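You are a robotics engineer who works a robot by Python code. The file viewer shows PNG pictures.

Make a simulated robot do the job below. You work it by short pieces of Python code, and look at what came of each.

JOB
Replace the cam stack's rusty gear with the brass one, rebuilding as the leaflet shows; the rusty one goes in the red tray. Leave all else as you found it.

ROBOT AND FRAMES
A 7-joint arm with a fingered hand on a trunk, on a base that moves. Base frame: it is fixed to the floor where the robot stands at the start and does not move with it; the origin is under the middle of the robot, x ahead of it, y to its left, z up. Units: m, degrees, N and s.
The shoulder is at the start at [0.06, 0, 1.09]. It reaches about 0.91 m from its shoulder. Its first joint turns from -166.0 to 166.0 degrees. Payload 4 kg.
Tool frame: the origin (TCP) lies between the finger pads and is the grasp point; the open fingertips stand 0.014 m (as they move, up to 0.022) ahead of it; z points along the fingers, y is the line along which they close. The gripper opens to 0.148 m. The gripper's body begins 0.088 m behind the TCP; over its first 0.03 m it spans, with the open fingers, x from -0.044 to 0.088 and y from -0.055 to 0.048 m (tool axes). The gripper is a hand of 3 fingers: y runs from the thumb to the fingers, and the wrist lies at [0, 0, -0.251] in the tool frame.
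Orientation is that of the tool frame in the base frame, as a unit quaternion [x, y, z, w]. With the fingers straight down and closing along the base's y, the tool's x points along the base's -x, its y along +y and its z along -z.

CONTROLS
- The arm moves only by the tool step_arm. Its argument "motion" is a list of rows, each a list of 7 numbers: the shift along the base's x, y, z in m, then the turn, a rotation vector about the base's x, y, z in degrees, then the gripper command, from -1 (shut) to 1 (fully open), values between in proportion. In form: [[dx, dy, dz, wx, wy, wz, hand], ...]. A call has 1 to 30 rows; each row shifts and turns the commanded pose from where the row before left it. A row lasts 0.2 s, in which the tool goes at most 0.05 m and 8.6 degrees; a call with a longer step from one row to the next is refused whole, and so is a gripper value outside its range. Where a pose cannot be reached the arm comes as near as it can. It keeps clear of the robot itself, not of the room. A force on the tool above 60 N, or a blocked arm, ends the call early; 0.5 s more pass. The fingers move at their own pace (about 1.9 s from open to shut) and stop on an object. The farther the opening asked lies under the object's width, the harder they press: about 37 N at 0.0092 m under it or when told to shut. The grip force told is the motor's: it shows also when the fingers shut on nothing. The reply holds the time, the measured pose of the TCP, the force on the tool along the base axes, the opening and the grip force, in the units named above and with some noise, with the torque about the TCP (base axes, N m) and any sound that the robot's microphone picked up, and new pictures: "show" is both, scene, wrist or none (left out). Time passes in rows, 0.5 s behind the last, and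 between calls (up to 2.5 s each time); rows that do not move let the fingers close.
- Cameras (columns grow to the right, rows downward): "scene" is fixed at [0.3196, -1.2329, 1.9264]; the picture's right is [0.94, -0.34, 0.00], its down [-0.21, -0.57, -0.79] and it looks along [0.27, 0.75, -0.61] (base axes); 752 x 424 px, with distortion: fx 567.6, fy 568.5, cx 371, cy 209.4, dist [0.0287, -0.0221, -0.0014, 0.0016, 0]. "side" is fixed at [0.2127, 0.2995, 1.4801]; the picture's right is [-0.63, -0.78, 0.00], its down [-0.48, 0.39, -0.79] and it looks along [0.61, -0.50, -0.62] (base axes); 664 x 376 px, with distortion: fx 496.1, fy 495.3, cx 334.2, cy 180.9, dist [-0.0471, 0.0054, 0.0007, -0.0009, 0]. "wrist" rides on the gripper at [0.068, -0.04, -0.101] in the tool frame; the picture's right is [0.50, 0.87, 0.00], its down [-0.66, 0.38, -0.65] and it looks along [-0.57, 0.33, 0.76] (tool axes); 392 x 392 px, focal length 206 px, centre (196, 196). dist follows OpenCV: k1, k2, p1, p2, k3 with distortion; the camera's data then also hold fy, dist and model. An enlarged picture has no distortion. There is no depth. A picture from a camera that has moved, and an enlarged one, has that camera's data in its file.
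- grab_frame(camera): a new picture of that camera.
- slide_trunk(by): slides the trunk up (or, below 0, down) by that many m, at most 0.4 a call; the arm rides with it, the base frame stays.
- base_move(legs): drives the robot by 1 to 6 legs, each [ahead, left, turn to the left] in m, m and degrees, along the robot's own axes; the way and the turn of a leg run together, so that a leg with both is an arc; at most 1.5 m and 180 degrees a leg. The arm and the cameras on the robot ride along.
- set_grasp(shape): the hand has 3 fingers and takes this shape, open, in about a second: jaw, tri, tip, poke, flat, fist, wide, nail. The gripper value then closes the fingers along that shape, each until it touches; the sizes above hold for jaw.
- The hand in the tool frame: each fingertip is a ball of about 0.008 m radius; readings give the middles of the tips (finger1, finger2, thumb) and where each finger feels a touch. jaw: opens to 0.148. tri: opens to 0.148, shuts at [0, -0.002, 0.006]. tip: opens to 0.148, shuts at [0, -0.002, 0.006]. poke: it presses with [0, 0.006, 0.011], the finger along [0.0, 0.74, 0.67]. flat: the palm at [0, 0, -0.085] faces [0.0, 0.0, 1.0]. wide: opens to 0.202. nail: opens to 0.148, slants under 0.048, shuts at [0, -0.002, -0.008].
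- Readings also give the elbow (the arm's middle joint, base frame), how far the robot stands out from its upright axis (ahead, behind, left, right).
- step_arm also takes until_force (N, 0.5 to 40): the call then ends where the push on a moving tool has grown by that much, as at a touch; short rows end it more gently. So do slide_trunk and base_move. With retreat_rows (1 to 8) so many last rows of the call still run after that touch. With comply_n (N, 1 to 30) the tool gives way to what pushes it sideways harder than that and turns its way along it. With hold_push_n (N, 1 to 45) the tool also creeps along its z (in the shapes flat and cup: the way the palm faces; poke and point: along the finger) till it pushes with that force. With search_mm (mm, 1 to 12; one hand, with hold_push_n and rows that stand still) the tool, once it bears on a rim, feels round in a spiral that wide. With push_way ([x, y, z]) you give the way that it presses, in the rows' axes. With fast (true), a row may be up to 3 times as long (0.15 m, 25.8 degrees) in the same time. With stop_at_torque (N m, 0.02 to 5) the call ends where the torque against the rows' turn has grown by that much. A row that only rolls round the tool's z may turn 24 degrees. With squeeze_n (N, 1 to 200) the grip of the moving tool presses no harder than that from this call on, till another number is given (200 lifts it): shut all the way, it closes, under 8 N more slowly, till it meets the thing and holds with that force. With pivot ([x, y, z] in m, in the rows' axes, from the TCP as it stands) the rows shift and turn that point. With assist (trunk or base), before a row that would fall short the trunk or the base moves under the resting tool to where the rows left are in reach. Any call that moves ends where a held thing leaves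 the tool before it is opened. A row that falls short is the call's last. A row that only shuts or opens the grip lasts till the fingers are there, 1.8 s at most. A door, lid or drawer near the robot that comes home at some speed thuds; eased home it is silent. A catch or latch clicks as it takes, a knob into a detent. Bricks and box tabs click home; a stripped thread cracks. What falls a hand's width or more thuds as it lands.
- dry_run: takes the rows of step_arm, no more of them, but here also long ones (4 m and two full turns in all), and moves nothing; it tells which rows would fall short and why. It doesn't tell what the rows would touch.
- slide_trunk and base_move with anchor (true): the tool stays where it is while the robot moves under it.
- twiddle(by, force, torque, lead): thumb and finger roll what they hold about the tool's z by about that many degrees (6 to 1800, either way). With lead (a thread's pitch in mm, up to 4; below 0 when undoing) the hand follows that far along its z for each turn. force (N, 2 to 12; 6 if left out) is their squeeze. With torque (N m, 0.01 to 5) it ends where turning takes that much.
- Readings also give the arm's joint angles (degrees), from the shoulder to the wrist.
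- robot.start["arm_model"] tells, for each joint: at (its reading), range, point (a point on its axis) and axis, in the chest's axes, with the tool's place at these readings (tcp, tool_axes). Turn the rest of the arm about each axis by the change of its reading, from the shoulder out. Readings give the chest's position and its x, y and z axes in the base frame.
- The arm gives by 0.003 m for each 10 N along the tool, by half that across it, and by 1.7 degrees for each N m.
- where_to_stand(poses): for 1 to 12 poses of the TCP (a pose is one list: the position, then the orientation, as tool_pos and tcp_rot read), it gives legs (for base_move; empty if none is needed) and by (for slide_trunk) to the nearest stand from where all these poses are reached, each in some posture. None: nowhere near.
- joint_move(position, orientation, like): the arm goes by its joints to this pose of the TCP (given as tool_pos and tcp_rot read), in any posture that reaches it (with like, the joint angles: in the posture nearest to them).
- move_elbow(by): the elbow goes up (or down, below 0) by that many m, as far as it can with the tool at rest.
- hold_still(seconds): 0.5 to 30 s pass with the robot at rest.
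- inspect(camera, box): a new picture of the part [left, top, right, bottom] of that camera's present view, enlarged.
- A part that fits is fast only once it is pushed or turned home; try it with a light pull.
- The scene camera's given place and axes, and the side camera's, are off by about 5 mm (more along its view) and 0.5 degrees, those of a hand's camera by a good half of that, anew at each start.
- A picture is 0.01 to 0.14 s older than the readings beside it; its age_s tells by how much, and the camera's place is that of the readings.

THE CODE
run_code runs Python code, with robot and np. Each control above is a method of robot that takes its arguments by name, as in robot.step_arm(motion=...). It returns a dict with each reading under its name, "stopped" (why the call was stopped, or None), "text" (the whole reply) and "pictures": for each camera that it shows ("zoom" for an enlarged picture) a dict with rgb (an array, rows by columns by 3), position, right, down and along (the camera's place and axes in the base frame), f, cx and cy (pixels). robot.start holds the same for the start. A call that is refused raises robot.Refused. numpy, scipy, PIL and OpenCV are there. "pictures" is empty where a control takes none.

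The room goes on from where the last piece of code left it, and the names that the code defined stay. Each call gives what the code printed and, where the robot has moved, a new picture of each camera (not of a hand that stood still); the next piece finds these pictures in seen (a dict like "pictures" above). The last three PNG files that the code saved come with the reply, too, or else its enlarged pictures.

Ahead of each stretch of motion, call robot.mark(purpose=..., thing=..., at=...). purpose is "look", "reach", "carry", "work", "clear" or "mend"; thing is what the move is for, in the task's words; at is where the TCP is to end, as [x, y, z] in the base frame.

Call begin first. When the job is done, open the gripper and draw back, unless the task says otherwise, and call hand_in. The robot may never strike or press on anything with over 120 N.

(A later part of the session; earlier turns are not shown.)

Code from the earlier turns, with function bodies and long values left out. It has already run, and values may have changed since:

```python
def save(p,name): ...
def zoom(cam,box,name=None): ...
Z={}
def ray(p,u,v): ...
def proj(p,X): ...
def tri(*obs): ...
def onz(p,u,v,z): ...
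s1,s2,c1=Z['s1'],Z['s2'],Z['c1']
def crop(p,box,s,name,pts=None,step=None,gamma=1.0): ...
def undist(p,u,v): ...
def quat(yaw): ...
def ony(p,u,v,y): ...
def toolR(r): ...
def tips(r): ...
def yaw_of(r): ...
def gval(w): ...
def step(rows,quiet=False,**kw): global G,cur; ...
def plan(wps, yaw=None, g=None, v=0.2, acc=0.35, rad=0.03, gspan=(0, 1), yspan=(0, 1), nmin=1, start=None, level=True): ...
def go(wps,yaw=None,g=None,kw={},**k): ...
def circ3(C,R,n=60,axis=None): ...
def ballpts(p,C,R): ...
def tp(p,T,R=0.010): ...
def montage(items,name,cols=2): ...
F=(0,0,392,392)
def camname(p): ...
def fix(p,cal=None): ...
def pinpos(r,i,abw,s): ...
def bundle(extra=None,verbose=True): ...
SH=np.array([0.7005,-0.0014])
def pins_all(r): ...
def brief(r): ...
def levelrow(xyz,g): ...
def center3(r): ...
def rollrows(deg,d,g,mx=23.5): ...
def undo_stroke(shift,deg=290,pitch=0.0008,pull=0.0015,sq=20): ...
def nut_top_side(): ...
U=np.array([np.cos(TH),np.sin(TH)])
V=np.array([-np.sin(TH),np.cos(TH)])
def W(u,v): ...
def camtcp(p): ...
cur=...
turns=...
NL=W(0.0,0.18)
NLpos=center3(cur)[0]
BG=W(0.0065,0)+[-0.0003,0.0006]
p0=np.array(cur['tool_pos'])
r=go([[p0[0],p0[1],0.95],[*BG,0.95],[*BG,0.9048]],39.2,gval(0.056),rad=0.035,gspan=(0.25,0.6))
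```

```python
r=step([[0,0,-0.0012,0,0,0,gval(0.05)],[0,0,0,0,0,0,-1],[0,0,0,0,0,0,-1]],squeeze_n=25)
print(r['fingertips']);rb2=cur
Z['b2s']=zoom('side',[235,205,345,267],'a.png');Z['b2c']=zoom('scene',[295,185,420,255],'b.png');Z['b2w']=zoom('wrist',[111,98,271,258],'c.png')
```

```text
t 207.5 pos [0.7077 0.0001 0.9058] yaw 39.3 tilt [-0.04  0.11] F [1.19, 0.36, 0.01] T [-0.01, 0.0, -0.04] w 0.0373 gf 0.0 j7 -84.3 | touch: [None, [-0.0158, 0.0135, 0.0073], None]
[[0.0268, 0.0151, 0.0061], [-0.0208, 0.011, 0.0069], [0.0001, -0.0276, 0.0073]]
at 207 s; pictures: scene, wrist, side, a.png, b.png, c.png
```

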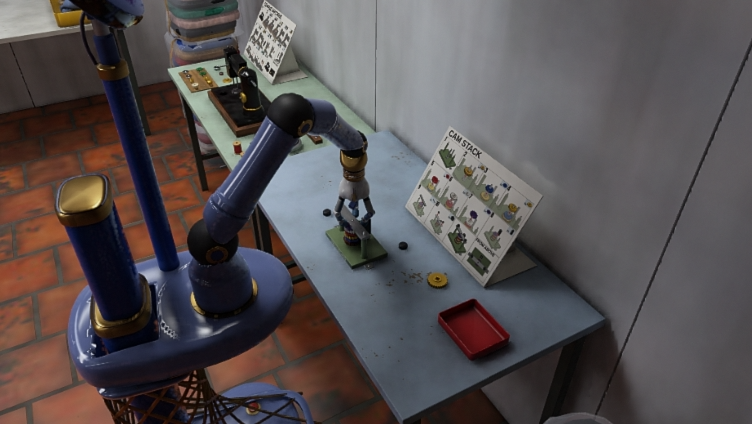

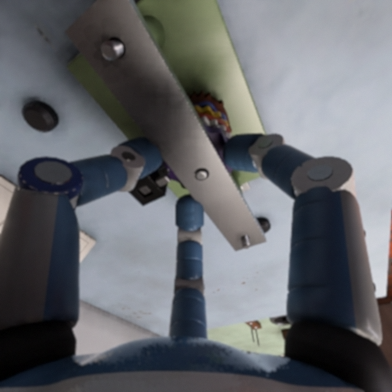

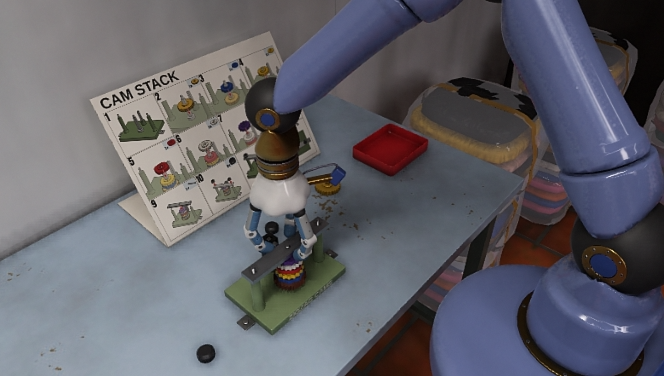

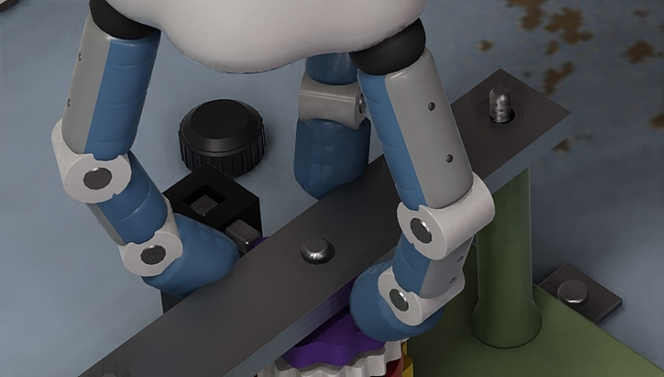

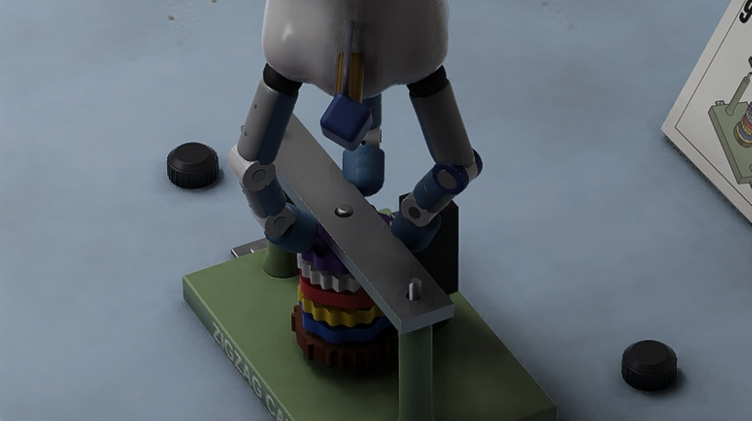

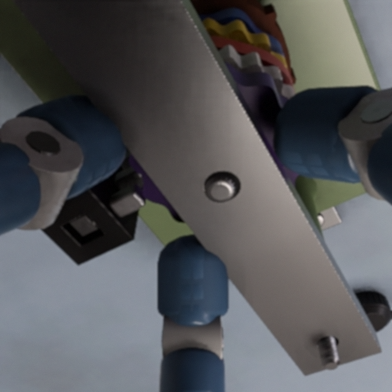

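```python
r=robot.hold_still(seconds=0.6);cur=r;brief(r);print(r['fingertips']);rb2=cur
Z['b2s']=zoom('side',[235,205,345,267],'a.png');Z['b2c']=zoom('scene',[295,185,420,255],'b.png');Z['b2w']=zoom('wrist',[111,98,271,258],'c.png')
```

```text
t 208.1 pos [ 0.7093 -0.0011  0.9043] yaw 39.4 tilt [0.03 0.25] F [3.42, 0.67, 0.04] T [0.1, 0.02, 0.3] w 0.0332 gf 24.9 j7 -84.5 | touch: [[0.0209, 0.0133, 0.0052], [-0.0028, -0.0039, 0.005], [0.0042, -0.016, 0.0023]]
[[0.0242, 0.015, 0.0053], [-0.0082, -0.0061, -0.0019], [-0.0003, -0.0182, 0.003]]
at 208 s; pictures: scene, wrist, side, a.png, b.png, c.png
```

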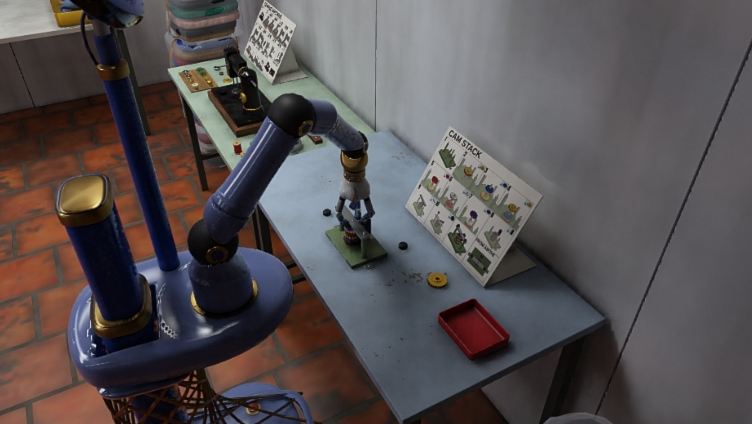

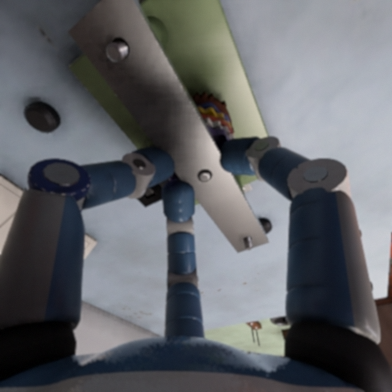

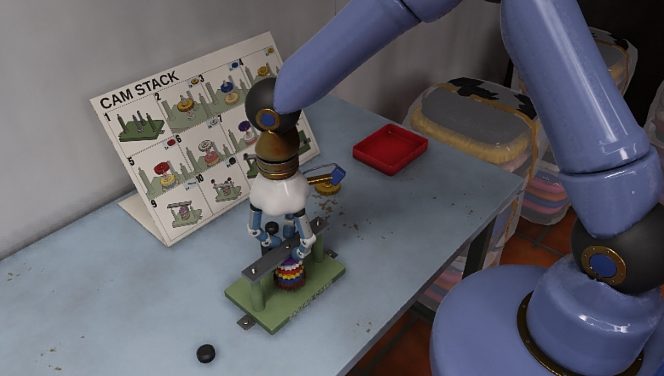

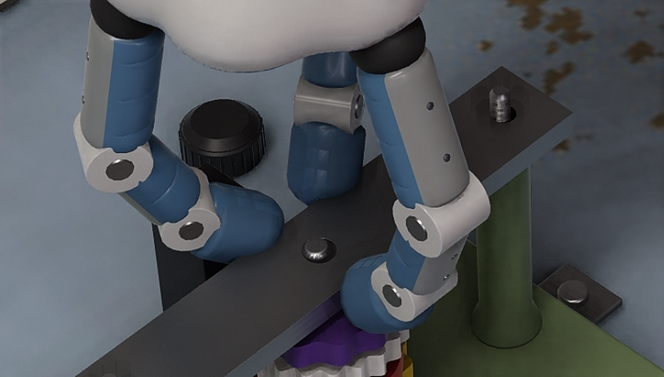

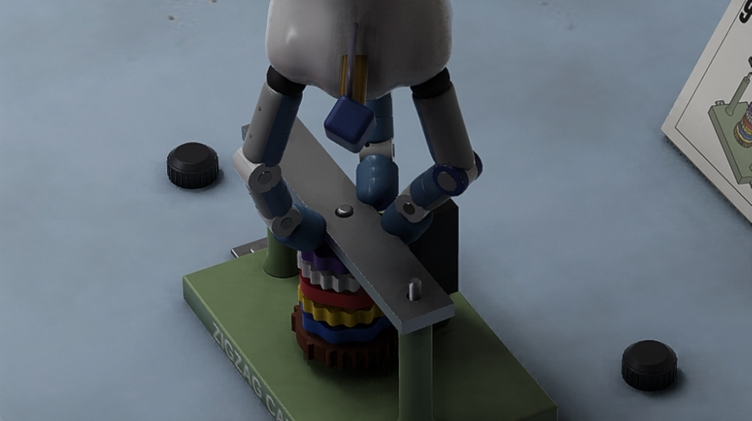

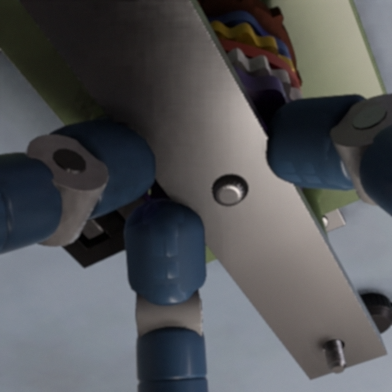

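```python
s2f=fix(s2);c1f=fix(c1);s1f=fix(s1)
def oncyl(p,u,v,C,R):
    o,d=ray(p,u,v);a=d[:2]@d[:2];b=2*d[:2]@(o[:2]-C);c=(o[:2]-C)@(o[:2]-C)-R*R
    t=(-b-np.sqrt(max(b*b-4*a*c,0)))/(2*a);return o+t*d
def axdist(p,u,v,C):
    o,d=ray(p,u,v);n=np.array([-d[1],d[0]]);n/=np.linalg.norm(n);return (C-o[:2])@n
for n,(a,b) in dict(gear=((244,185),(442,185)),blue=((254,165),(427,160)),yellow=((252,138),(425,130)),red=((260,140),(415,130)),white=((None,None),(421,90)),purple=((None,None),(417,60))).items():
    print(n,[round(axdist(s2f,*x,SH),4) for x in (a,b) if x[0]])
for n,R,pts in (('gear',.0282,[(339,253.5),(339,277)]),('blue',.0245,[(340,215),(340,235.5)]),('yellow',.0243,[(338,187),(338,208.5)]),('red',.0215,[(335,154),(335,175.5)]),('white',.0235,[(348,132),(348,153)]),('purple',.0235,[(350,101.5),(350,123)])):
    print(n,[round(oncyl(s2f,*x,SH,R)[2],4) for x in pts])
def loc(X): X=np.array(X);return np.r_[(X[:2]-SH)@U,(X[:2]-SH)@V,X[2:]]
h2=fix(Z['h2w2'])
for n,o in dict(fpp=[(s1f,162,190.5),(c1f,407,123.5)],fpm=[(s1f,218,150),(c1f,427.5,146)],fmm=[(s1f,270.5,185.5),(c1f,389,159)],fmp=[(s1f,213,226.5),(c1f,369,136)],pin=[(s1f,259,230.5),(c1f,360,153.5)]).items():
    X,e=tri(*o);print(n,loc(X),e)
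b0s,b0c=fix(Z['b0s']),fix(Z['b0c'])
print('studR',loc(tri((b0s,560,32),(b0c,384,222))[0]),'studL',loc(tri((b0s,170,318),(b0c,249,62))[0]))
```

```text
gear [np.float64(-0.0276), np.float64(0.0279)]
blue [np.float64(-0.0243), np.float64(0.0241)]
yellow [np.float64(-0.024), np.float64(0.0239)]
red [np.float64(-0.0219), np.float64(0.0212)]
white [np.float64(0.0234)]
purple [np.float64(0.0228)]
gear [np.float64(0.8334), np.float64(0.8234)]
blue [np.float64(0.845), np.float64(0.8365)]
yellow [np.float64(0.8562), np.float64(0.8475)]
red [np.float64(0.8664), np.float64(0.8577)]
white [np.float64(0.8767), np.float64(0.8685)]
purple [np.float64(0.8883), np.float64(0.88)]
fpp [0.0563 0.0109 0.8887] [0.0001, 0.0001]
fpm [ 0.0564 -0.0102  0.8892] [0.0001, 0.0001]
fmm [ 0.0349 -0.0103  0.8894] [0.0, 0.0]
fmp [0.0352 0.0109 0.8889] [0.0001, 0.0001]
pin [0.0258 0.0025 0.8874] [0.0002, 0.0002]
studR [-0.0003 -0.0717  0.9086] studL [0.0004 0.0711 0.9074]
at 208 s; pictures: none, as the robot has not moved
```

```python
BG=W(-0.0075,0)+[-0.0003,0.0006]
robot.mark(purpose="mend",thing="bridge",at=[*BG,0.903])
r=step([[0,0,0,0,0,0,gval(0.056)]],quiet=True)
p0=np.array(cur['tool_pos'])
r=go([[p0[0],p0[1],0.928],[*BG,0.930]],99.2,rad=0.01,yspan=(0.3,1.0),nmin=12)
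r=robot.set_grasp(shape='jaw');cur=r;G=1.0;brief(r);print(r['fingertips'])
p0=np.array(cur['tool_pos'])
r=go([[*BG,0.9032]],99.2,gval(0.056),nmin=8,gspan=(0,0.6))
print(r['fingertips'],r['joint angles'])
Z['b3s']=zoom('side',[235,205,345,267],'a.png');Z['b3c']=zoom('scene',[295,185,420,255],'b.png');Z['b3w']=zoom('wrist',[111,98,271,258],'c.png')
```

```text
t 214.2 pos [ 0.6927 -0.0029  0.9305] yaw 98.9 tilt [-0.05 -0.41] F [0.1, -0.4, 0.4] T [0.02, 0.0, 0.02] w 0.0567 gf 0.1 j7 -136.3
t 215.1 pos [ 0.6928 -0.0029  0.9305] yaw 98.9 tilt [-0.06 -0.25] F [0.0, -0.6, 0.7] T [-0.01, -0.02, -0.01] w 0.1412 gf 0.1 j7 -136.2
[[0.07, 0.0398, 0.0057], [-0.0697, 0.0412, 0.0075], [0.0001, -0.0806, 0.0056]]
t 217.4 pos [ 0.6909 -0.0018  0.9027] yaw 99.3 tilt [0.21 0.42] F [-0.7, -1.0, 3.0] T [0.0, 0.02, -0.02] w 0.0448 gf 0.0 j7 -134.4 | touch: [[0.0109, 0.0041, 0.0022], [-0.0109, 0.0046, 0.0022], [-0.0003, -0.0237, 0.0038]]
[[0.0106, 0.0108, -0.0021], [-0.0115, 0.0109, -0.0015], [-0.0001, -0.0291, 0.0038]] [8.1, 35.4, 44.7, 111.1, -33.5, 47.1, -134.4]
at 218 s; pictures: scene, wrist, side, a.png, b.png, c.png
```

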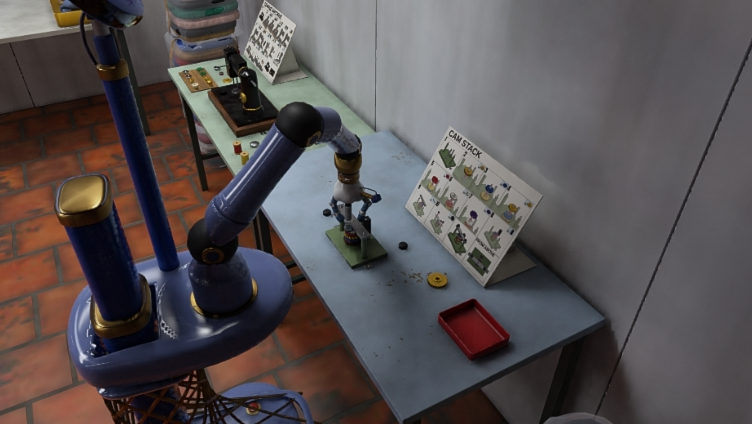

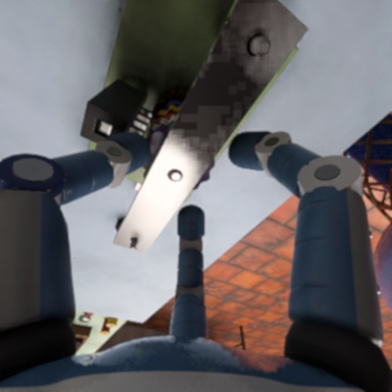

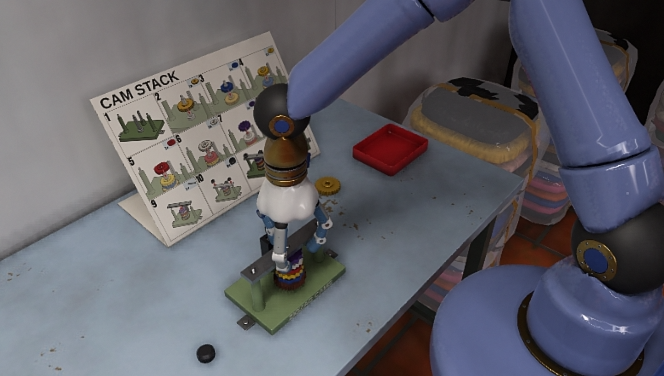

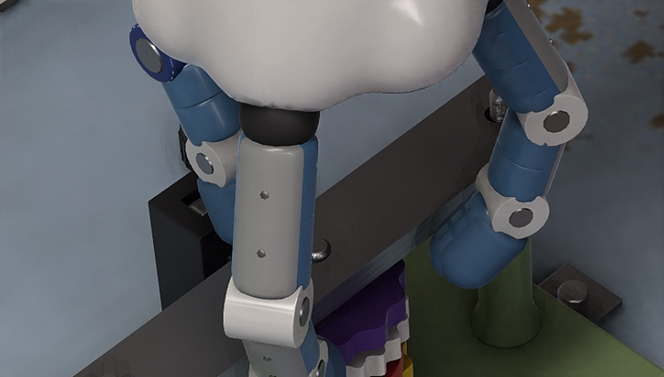

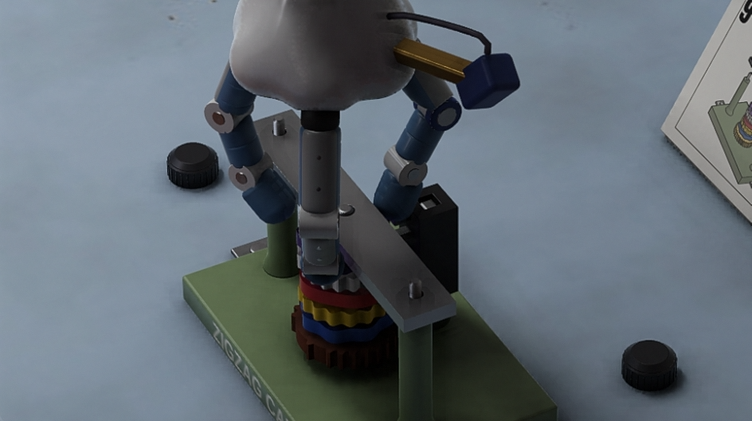

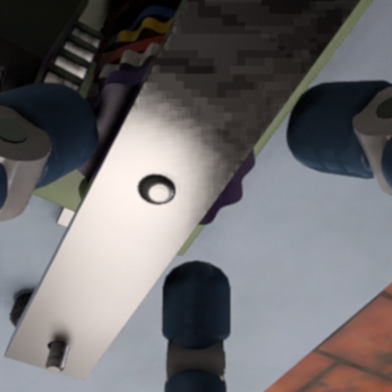

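```python
r=robot.hold_still(seconds=0.5);cur=r;brief(r);print(r['fingertips'],tips(r))
print([loc(t) for t in tips(r)])
Z['b3s']=zoom('side',[235,205,345,267]);Z['b3c']=zoom('scene',[295,185,420,255]);Z['b3w']=zoom('wrist',[111,98,271,258])
p=fix(Z['b3w']);T=tips(cur)
crop(p,F,3,'a.png',pts=np.vstack([tp(p,T,0.008),proj(p,circ3([*SH,0.9025],0.0026))]),gamma=.6)
p=fix(Z['b3c']);crop(p,(190,80,490,340),3,'b.png',pts=np.vstack([tp(p,T,0.008)]),gamma=.6)
```

```text
t 218.1 pos [ 0.6912 -0.0018  0.9029] yaw 99.3 tilt [0.37 0.44] F [-0.34, 0.16, 2.62] T [0.01, -0.11, 0.01] w 0.0576 gf 0.1 j7 -134.4 | touch: [None, None, [0.0, -0.0392, 0.0145]]
[[0.0323, 0.0179, 0.006], [-0.0321, 0.0186, 0.0055], [-0.0004, -0.037, 0.006]] [[ 0.6788 -0.0365  0.8966]
 [ 0.6677  0.0269  0.8975]
 [ 0.7277  0.0046  0.8972]]
[array([-0.027 , -0.0312,  0.8966]), array([-0.0279,  0.0332,  0.8975]), array([0.0278, 0.0016, 0.8972])]
at 219 s; pictures: scene, wrist, side, a.png, b.png
```

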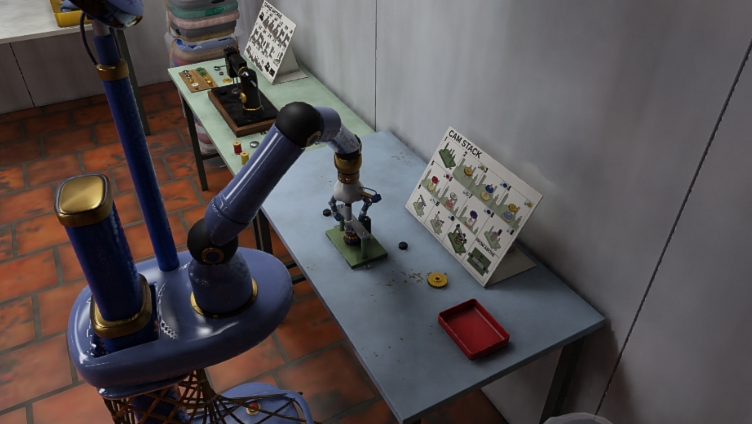

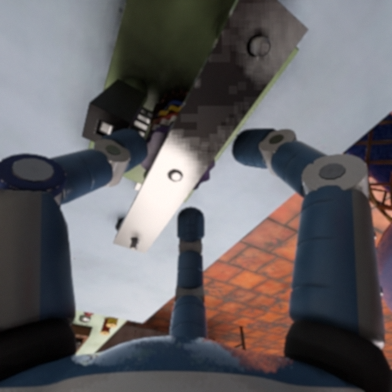

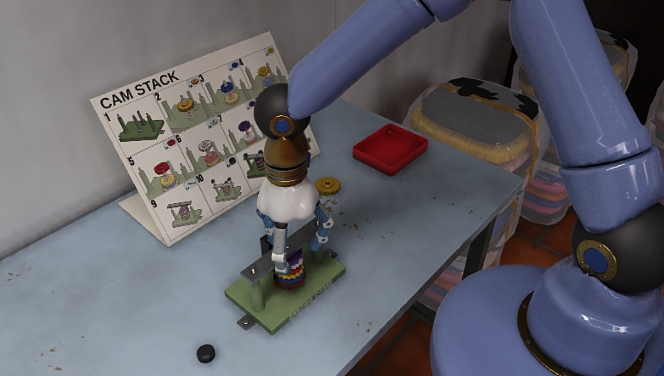

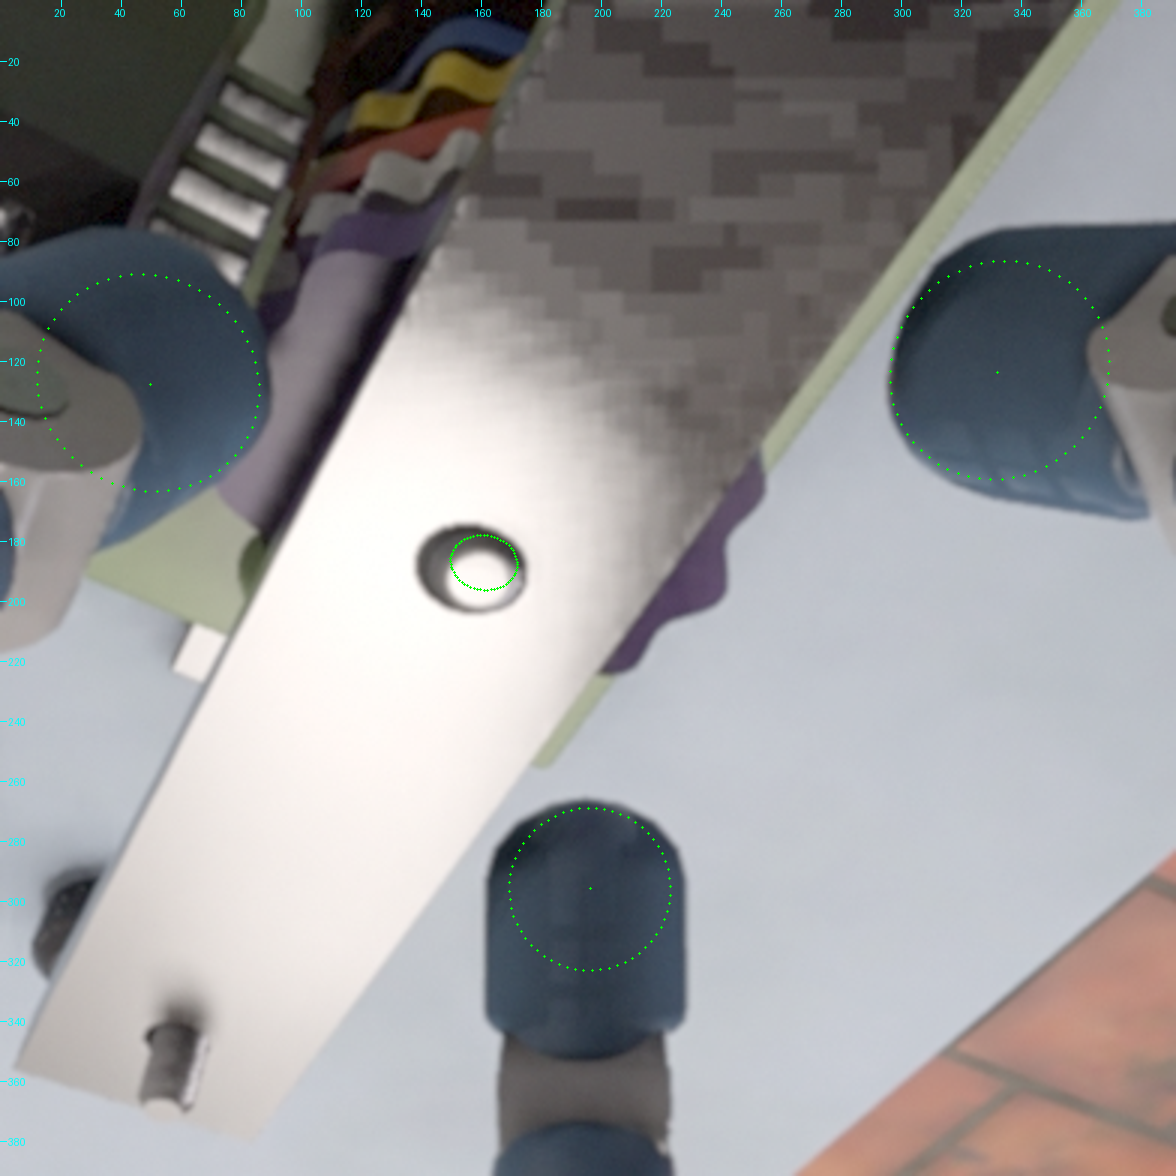

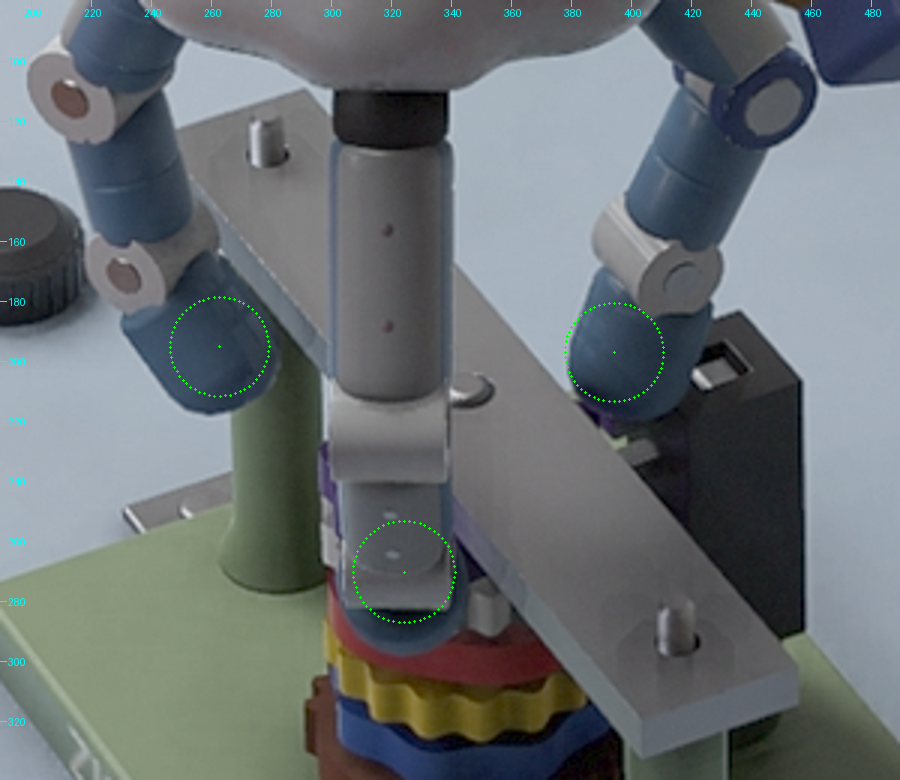

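```python
r=step([[0,0,0.0018,0,0,0,G]],quiet=True);brief(r)
r=step([[0,0,0,0,0,0,-1]],squeeze_n=12);print(r['fingertips'])
r=robot.hold_still(seconds=0.5);cur=r;brief(r);print(r['fingertips']);print([loc(t) for t in tips(r)])
Z['b4s']=zoom('side',[235,205,345,267],'a.png');Z['b4c']=zoom('scene',[295,185,420,255],'b.png');Z['b4w']=zoom('wrist',[111,98,271,258],'c.png')
```

```text
t 219.4 pos [ 0.6912 -0.0019  0.903 ] yaw 99.3 tilt [0.14 0.34] F [0.5, 0.0, -0.3] T [-0.01, 0.01, 0.0] w 0.0574 gf 0.0 j7 -134.5
t 221.7 pos [ 0.6909 -0.003   0.9028] yaw 99.3 tilt [-0.09  0.07] F [-0.67, -0.66, 0.46] T [-0.06, -0.01, 0.0] w 0.0323 gf 11.9 j7 -134.5 | touch: [[0.0147, 0.0057, 0.0133], [-0.0176, 0.0039, 0.0052], [-0.0008, -0.0295, 0.0109]]
[[0.0146, 0.0108, 0.0082], [-0.018, 0.0114, 0.0054], [-0.0003, -0.0301, 0.0058]]
t 222.2 pos [ 0.6921 -0.004   0.9036] yaw 99.3 tilt [ 0. -0.] F [-2.98, -4.9, 0.27] T [-0.16, -0.04, 0.01] w 0.0314 gf 12.2 j7 -134.5 | touch: [[0.0141, 0.0067, 0.0152], [-0.0087, 0.0039, 0.0016], [-0.0016, -0.0309, 0.0134]]
[[0.0136, 0.0118, 0.0071], [-0.0085, 0.0102, 0.0025], [-0.0003, -0.0301, 0.0058]]
[array([-0.0205, -0.0149,  0.8965]), array([-0.0189,  0.0073,  0.9011]), array([ 0.0214, -0.0009,  0.8978])]
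at 222 s; pictures: scene, wrist, side, a.png, b.png, c.png
```

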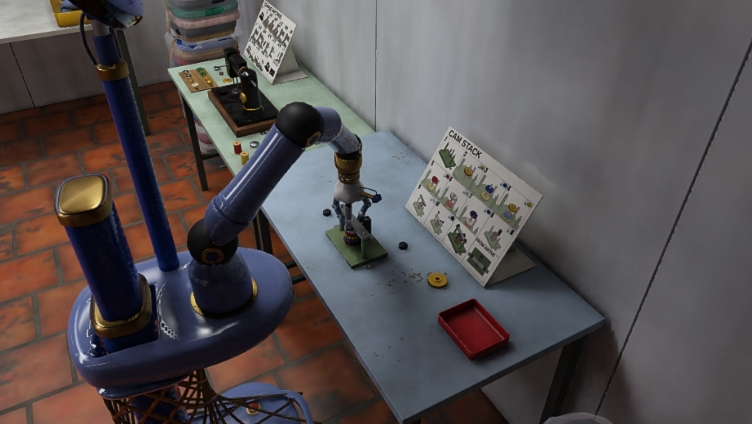

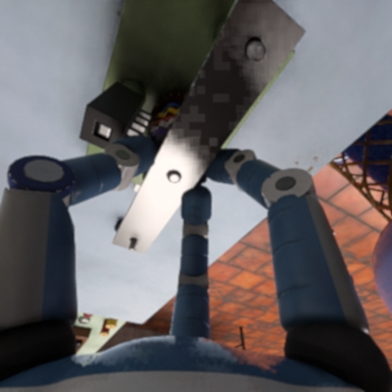

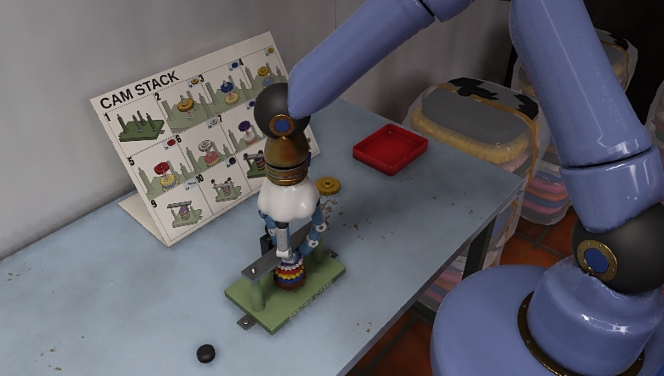

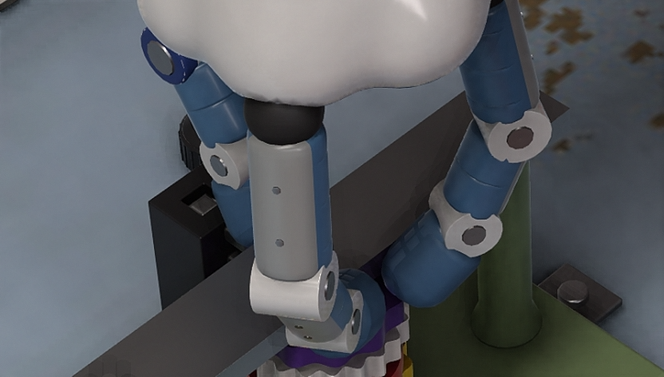

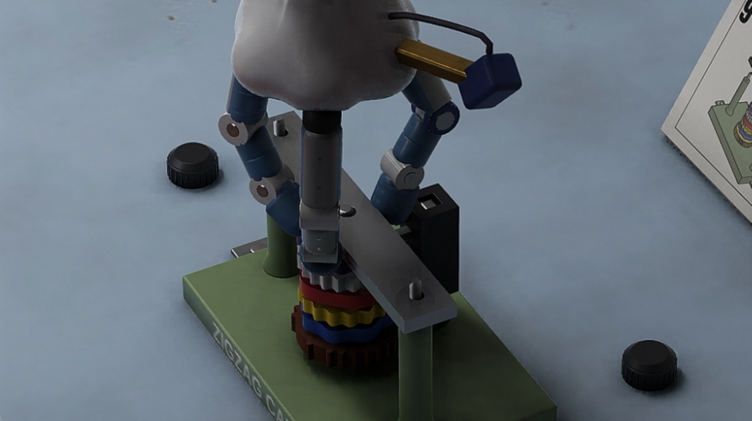

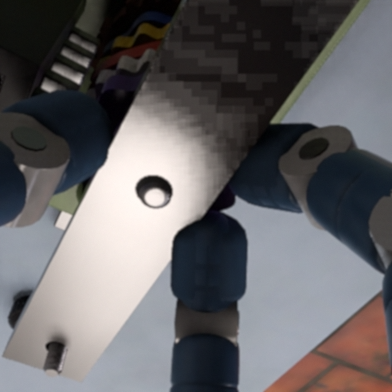

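```python
robot.mark(purpose="carry",thing="bridge",at=[0.692,-0.002,0.93])
r=step([[-0.0002,-0.0004,0.002,0,0,0,-1]]*2+[[0,0,0,0,0,0,-1]]*2);print(r['fingertips']);print([loc(t) for t in tips(r)])
Z['b5s']=zoom('side',[225,205,345,285],'a.png');Z['b5c']=zoom('scene',[295,185,420,255],'b.png');Z['b5w']=zoom('wrist',[100,0,360,260],'c.png')
```

```text
t 223.3 pos [ 0.6901 -0.0049  0.9071] yaw 99.3 tilt [-0.17  0.15] F [-3.28, -4.16, -3.44] T [-0.05, 0.06, 0.02] w 0.0283 gf 11.8 j7 -135.0 | touch: [[0.0121, 0.0059, 0.0142], [-0.0076, 0.0043, 0.0031], [0.0003, -0.0236, 0.006]]
[[0.0109, 0.0115, 0.0072], [-0.0085, 0.0103, 0.0023], [-0.0006, -0.029, 0.0057]]
[array([-0.0223, -0.0127,  0.8999]), array([-0.0212,  0.0067,  0.9049]), array([ 0.0182, -0.0011,  0.9013])]
at 223 s; pictures: scene, wrist, side, a.png, b.png, c.png
```

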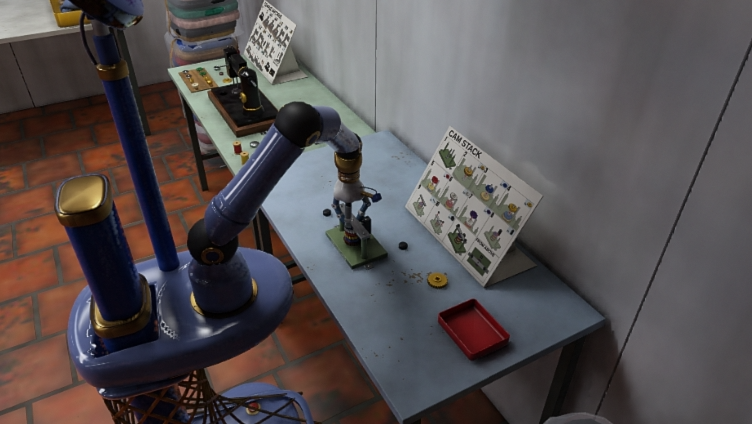

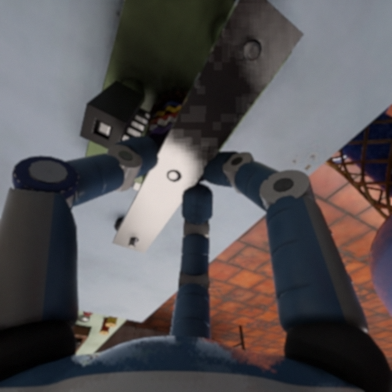

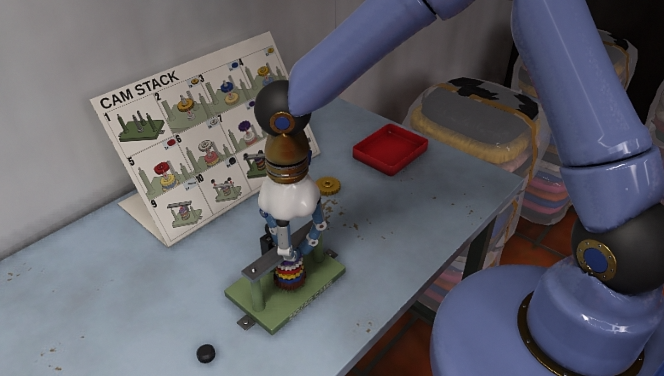

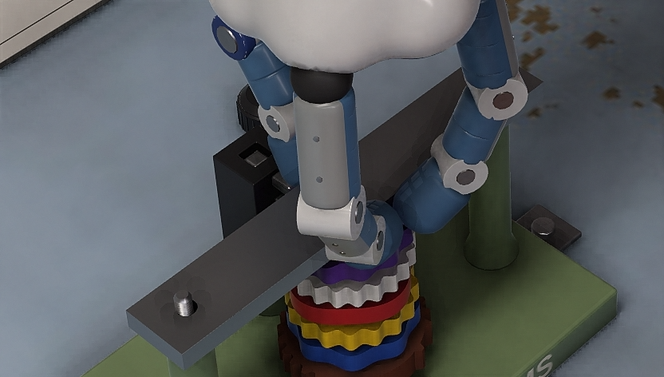

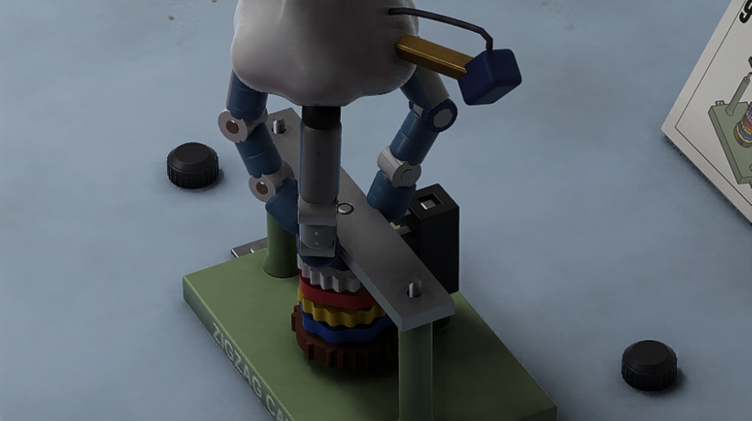

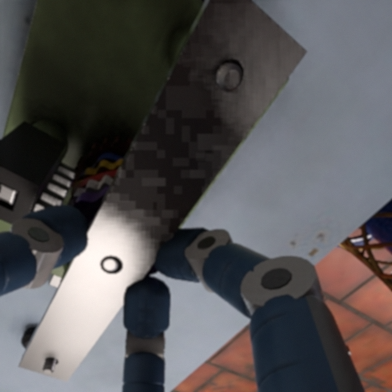

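```python
r=step([[-0.0008,-0.001,0.0,0,0,0,-1]]+[[0,0,0.002,0,0,0,-1]]*3+[[0,0,0,0,0,0,-1]]*2);print(r['fingertips']);print([loc(t) for t in tips(r)])
Z['b6s']=zoom('side',[225,205,345,285],'a.png');Z['b6c']=zoom('scene',[295,185,420,255],'b.png');Z['b6w']=zoom('wrist',[120,110,260,250],'c.png')
```

```text
t 224.6 pos [ 0.6905 -0.0035  0.9122] yaw 99.4 tilt [-0.1   0.24] F [-1.89, -1.06, -1.99] T [0.01, 0.01, 0.0] w 0.0285 gf 12.1 j7 -135.5 | touch: [[0.0061, 0.0044, 0.0047], [-0.0049, 0.0048, 0.007], [0.0008, -0.0235, 0.0057]]
[[0.0059, 0.0089, 0.0057], [-0.0068, 0.0101, 0.0016], [-0.0006, -0.029, 0.0057]]
[array([-0.0191, -0.0064,  0.9065]), array([-0.0203,  0.0063,  0.9106]), array([0.0188, 0.0003, 0.9065])]
at 225 s; pictures: scene, wrist, side, a.png, b.png, c.png
```

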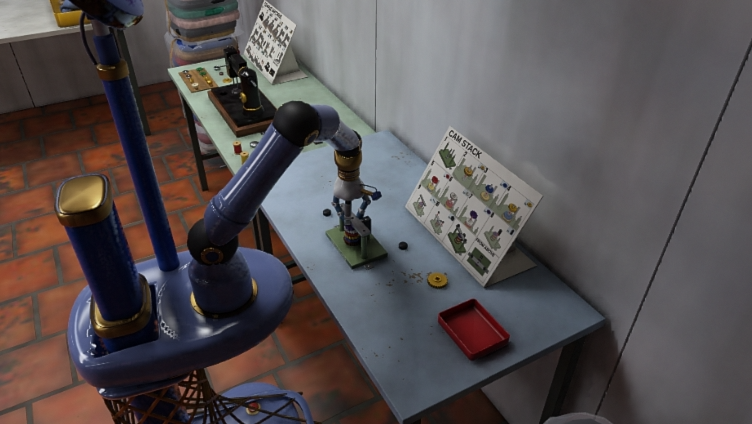

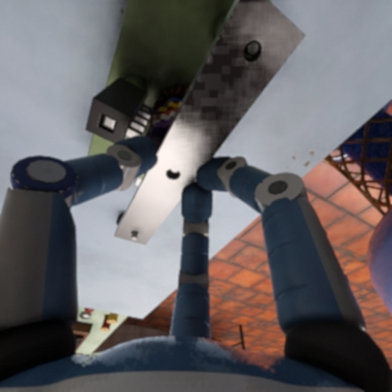

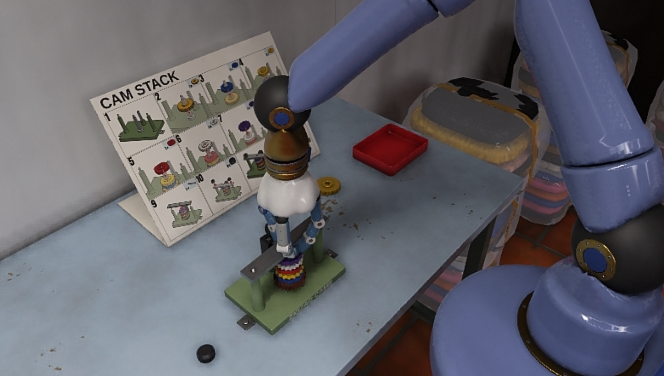

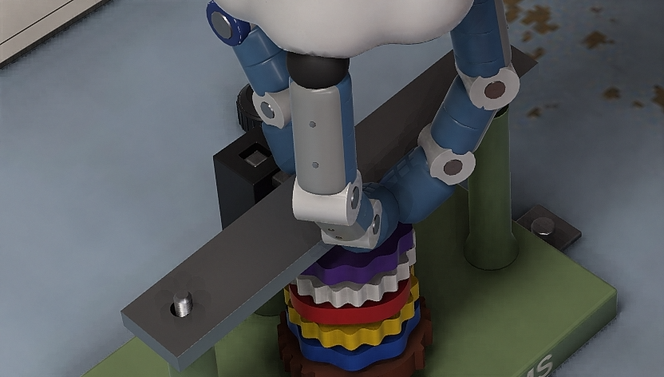

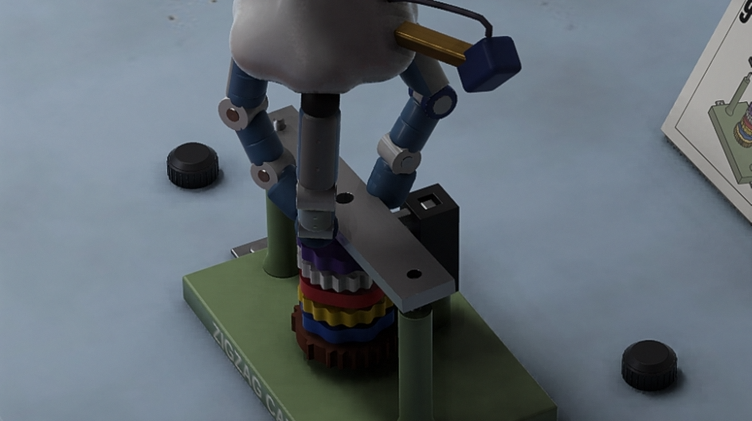

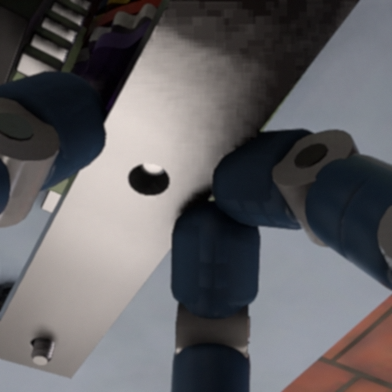

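```python
robot.mark(purpose="mend",thing="bridge",at=[*W(-0.003,0),0.903])
r=step([[0.0003,0.0003,-0.003,0,0,0,-1]]*3)
r=step([[0,0,0,0,0,0,gval(0.072)]]);print(r['fingertips'])
d=np.r_[0.0068*U+0.0008*V,-0.0018];rv=np.r_[-4*V,0]
r=step([[*(d*f),*(rv*f),G] for f in (0.25,0.5,0.25)]);print(r['fingertips']);print([loc(t) for t in tips(r)])
Z['b7s']=zoom('side',[225,205,345,285],'a.png');Z['b7c']=zoom('scene',[295,185,420,255],'b.png');Z['b7w']=zoom('wrist',[100,90,280,270],'c.png')
```

```text
t 225.5 pos [ 0.6908 -0.0029  0.9055] yaw 99.4 tilt [-0.03  0.32] F [-2.1, -3.5, 1.7] T [0.01, 0.04, -0.01] w 0.0285 gf 12.1 j7 -134.7 | touch: [[0.0044, 0.005, 0.0053], [-0.0034, 0.0052, 0.0063], [-0.0005, -0.0244, 0.0064]]
t 228.0 pos [ 0.6908 -0.0031  0.9055] yaw 99.4 tilt [0.06 0.25] F [-0.3, -0.02, 0.36] T [0.03, 0.0, 0.01] w 0.0713 gf 0.0 j7 -134.8
[[0.0379, 0.0221, 0.0052], [-0.0383, 0.0232, 0.0065], [0.0002, -0.0453, 0.0056]]
t 229.1 pos [0.6987 0.0001 0.9012] yaw 99.4 tilt [3.92 0.73] F [-0.2, 0.4, -0.1] T [0.0, 0.0, 0.0] w 0.0712 gf 0.1 j7 -131.7
[[0.0379, 0.0221, 0.0052], [-0.0383, 0.0232, 0.0065], [-0.0003, -0.0446, 0.0055]]
[array([-0.0231, -0.0362,  0.8944]), array([-0.0244,  0.04  ,  0.8932]), array([0.0433, 0.0022, 0.8988])]
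at 229 s; pictures: scene, wrist, side, a.png, b.png, c.png
```

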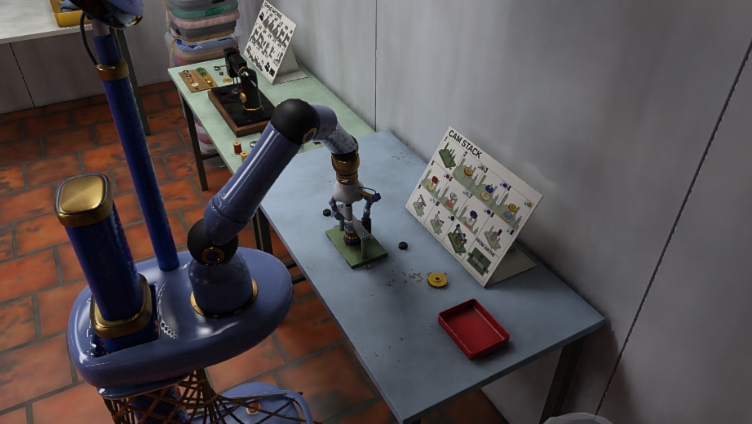

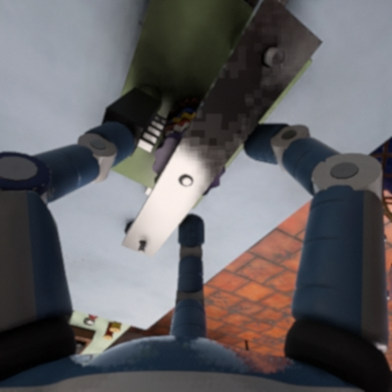

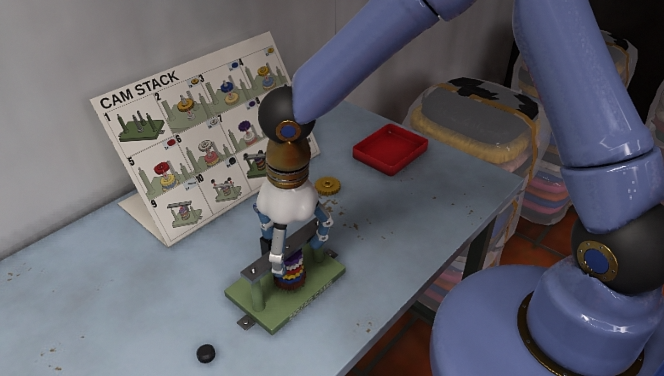

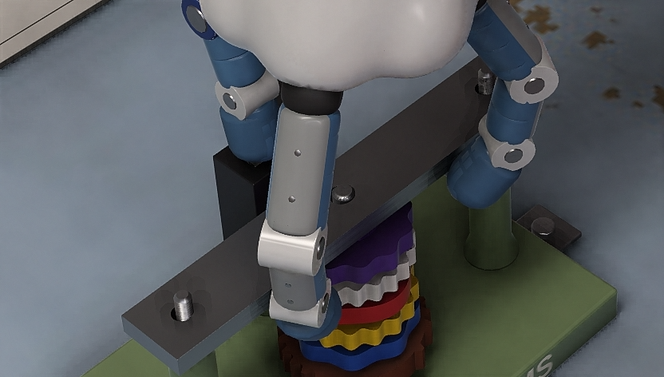

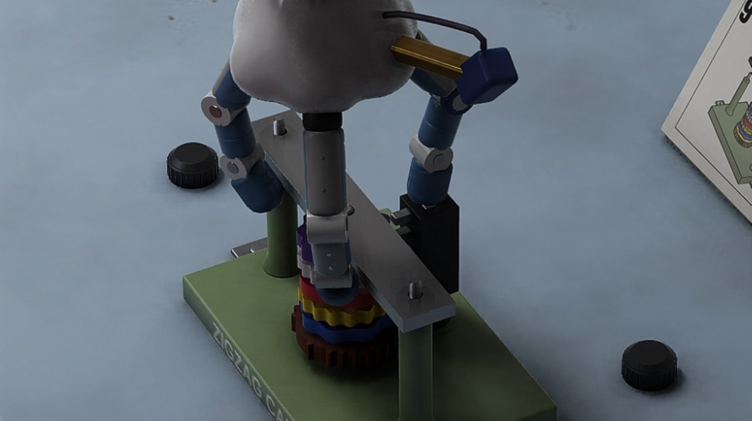

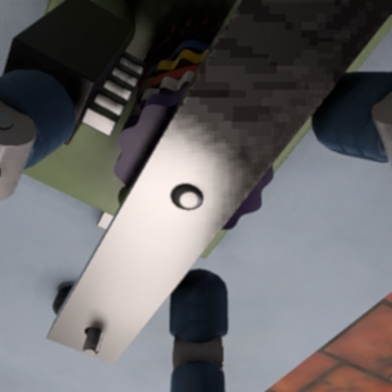

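```python
r=step([[0,-0.0005,0.001,0,0,0,G],[0,0,0,0,0,0,-1]],squeeze_n=7);print(r['fingertips'])
r=robot.hold_still(seconds=1.0);cur=r;brief(r);print(r['fingertips']);print([loc(t) for t in tips(r)])
Z['b8s']=zoom('side',[225,205,345,285],'a.png');Z['b8c']=zoom('scene',[295,185,420,255],'b.png');Z['b8w']=zoom('wrist',[100,90,280,270],'c.png')
```

```text
t 231.3 pos [ 0.6981 -0.0011  0.9018] yaw 99.4 tilt [3.92 0.73] F [-2.4, -0.7, -1.0] T [0.01, 0.02, -0.03] w 0.0387 gf 7.1 j7 -131.8 | touch: [[0.0219, 0.0115, 0.0053], [-0.0258, 0.011, 0.0049], [-0.0004, -0.0169, 0.0053]]
[[0.022, 0.0158, 0.0053], [-0.0268, 0.0173, 0.0045], [-0.0003, -0.0226, 0.0051]]
t 232.3 pos [ 0.6977 -0.0011  0.9019] yaw 99.4 tilt [3.92 0.73] F [-2.7, -1.43, 0.15] T [0.0, -0.01, -0.06] w 0.0382 gf 6.9 j7 -131.8 | touch: [[0.0229, 0.0109, 0.0057], [-0.0261, 0.0107, 0.0051], [0.0, -0.0174, 0.0056]]
[[0.0233, 0.0162, 0.006], [-0.0268, 0.0173, 0.0045], [-0.0003, -0.0226, 0.0051]]
[array([-0.0184, -0.0226,  0.8948]), array([-0.0198,  0.0275,  0.8962]), array([0.0202, 0.0011, 0.8984])]
at 232 s; pictures: scene, wrist, side, a.png, b.png, c.png
```

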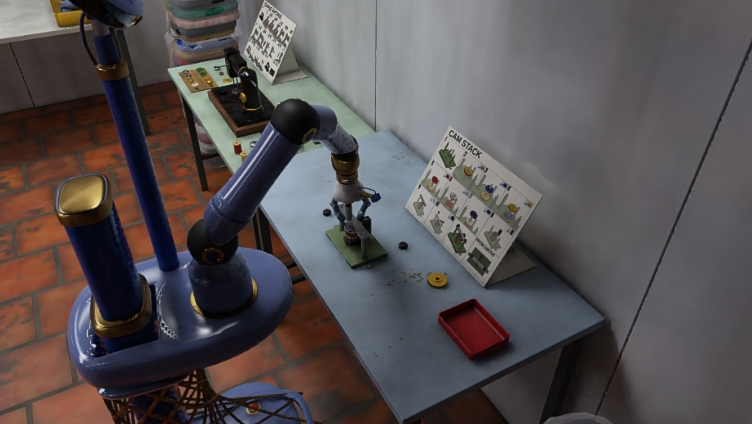

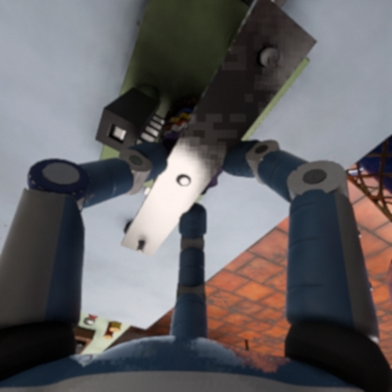

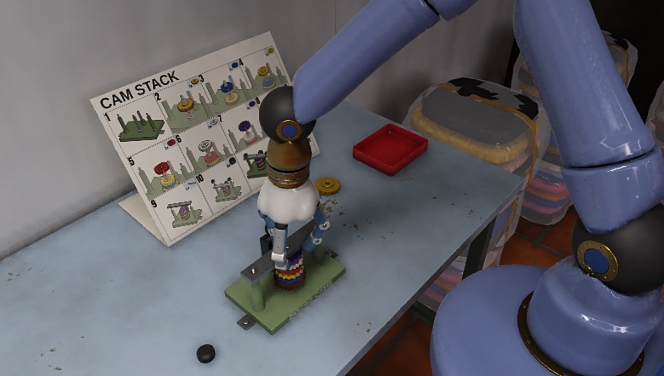

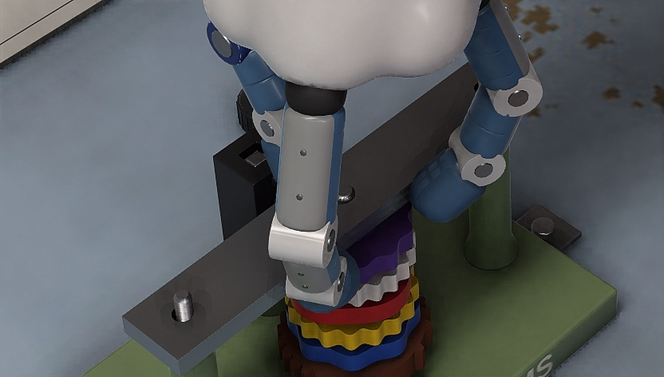

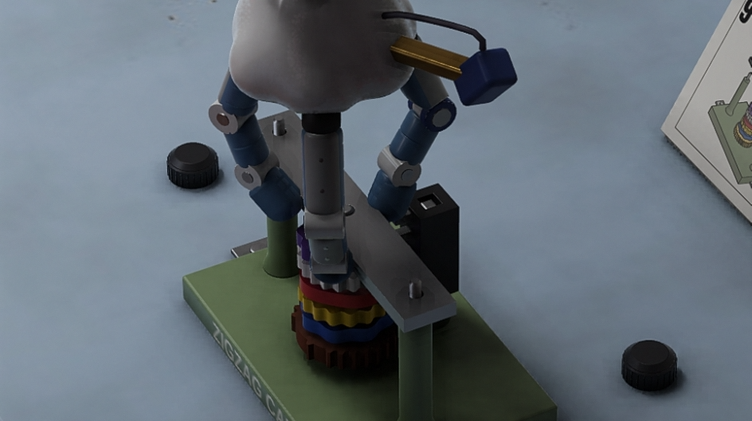

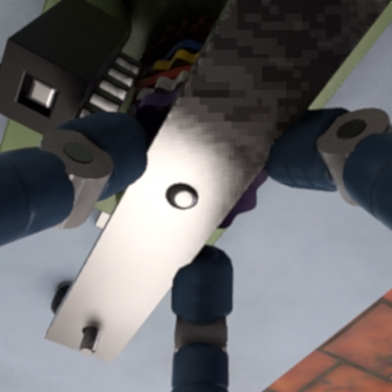

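```python
robot.mark(purpose="carry",thing="bridge",at=[0.697,-0.0015,0.925])
r=step([[-0.0007,-0.0003,0.001,0,0,0,-1],[-0.0005,-0.0002,0.003,0,0,0,-1]]+[[0,0,0.004,0,0,0,-1]]*4+[[0,0,0.002,0,0,0,-1]]);print(r['fingertips']);print([loc(t) for t in tips(r)])
rb9=cur
Z['b9s']=zoom('side',[225,195,345,285],'a.png');Z['b9c']=zoom('scene',[295,185,420,255],'b.png');Z['b9w']=zoom('wrist',[90,0,350,260],'c.png')
```

```text
t 234.1 pos [ 0.698  -0.0027  0.9262] yaw 99.4 tilt [3.92 0.73] F [0.0, -0.3, -1.4] T [-0.01, 0.01, 0.0] w 0.037 gf 6.9 j7 -134.0 | touch: [[0.0208, 0.0109, 0.0063], [-0.0238, 0.0103, 0.0047], [-0.0004, -0.0181, 0.006]]
[[0.0206, 0.016, 0.0053], [-0.024, 0.016, 0.0047], [0.0002, -0.0241, 0.0055]]
[array([-0.0182, -0.0215,  0.9198]), array([-0.0184,  0.0231,  0.9204]), array([ 0.0217, -0.001 ,  0.9224])]
at 234 s; pictures: scene, wrist, side, a.png, b.png, c.png
```

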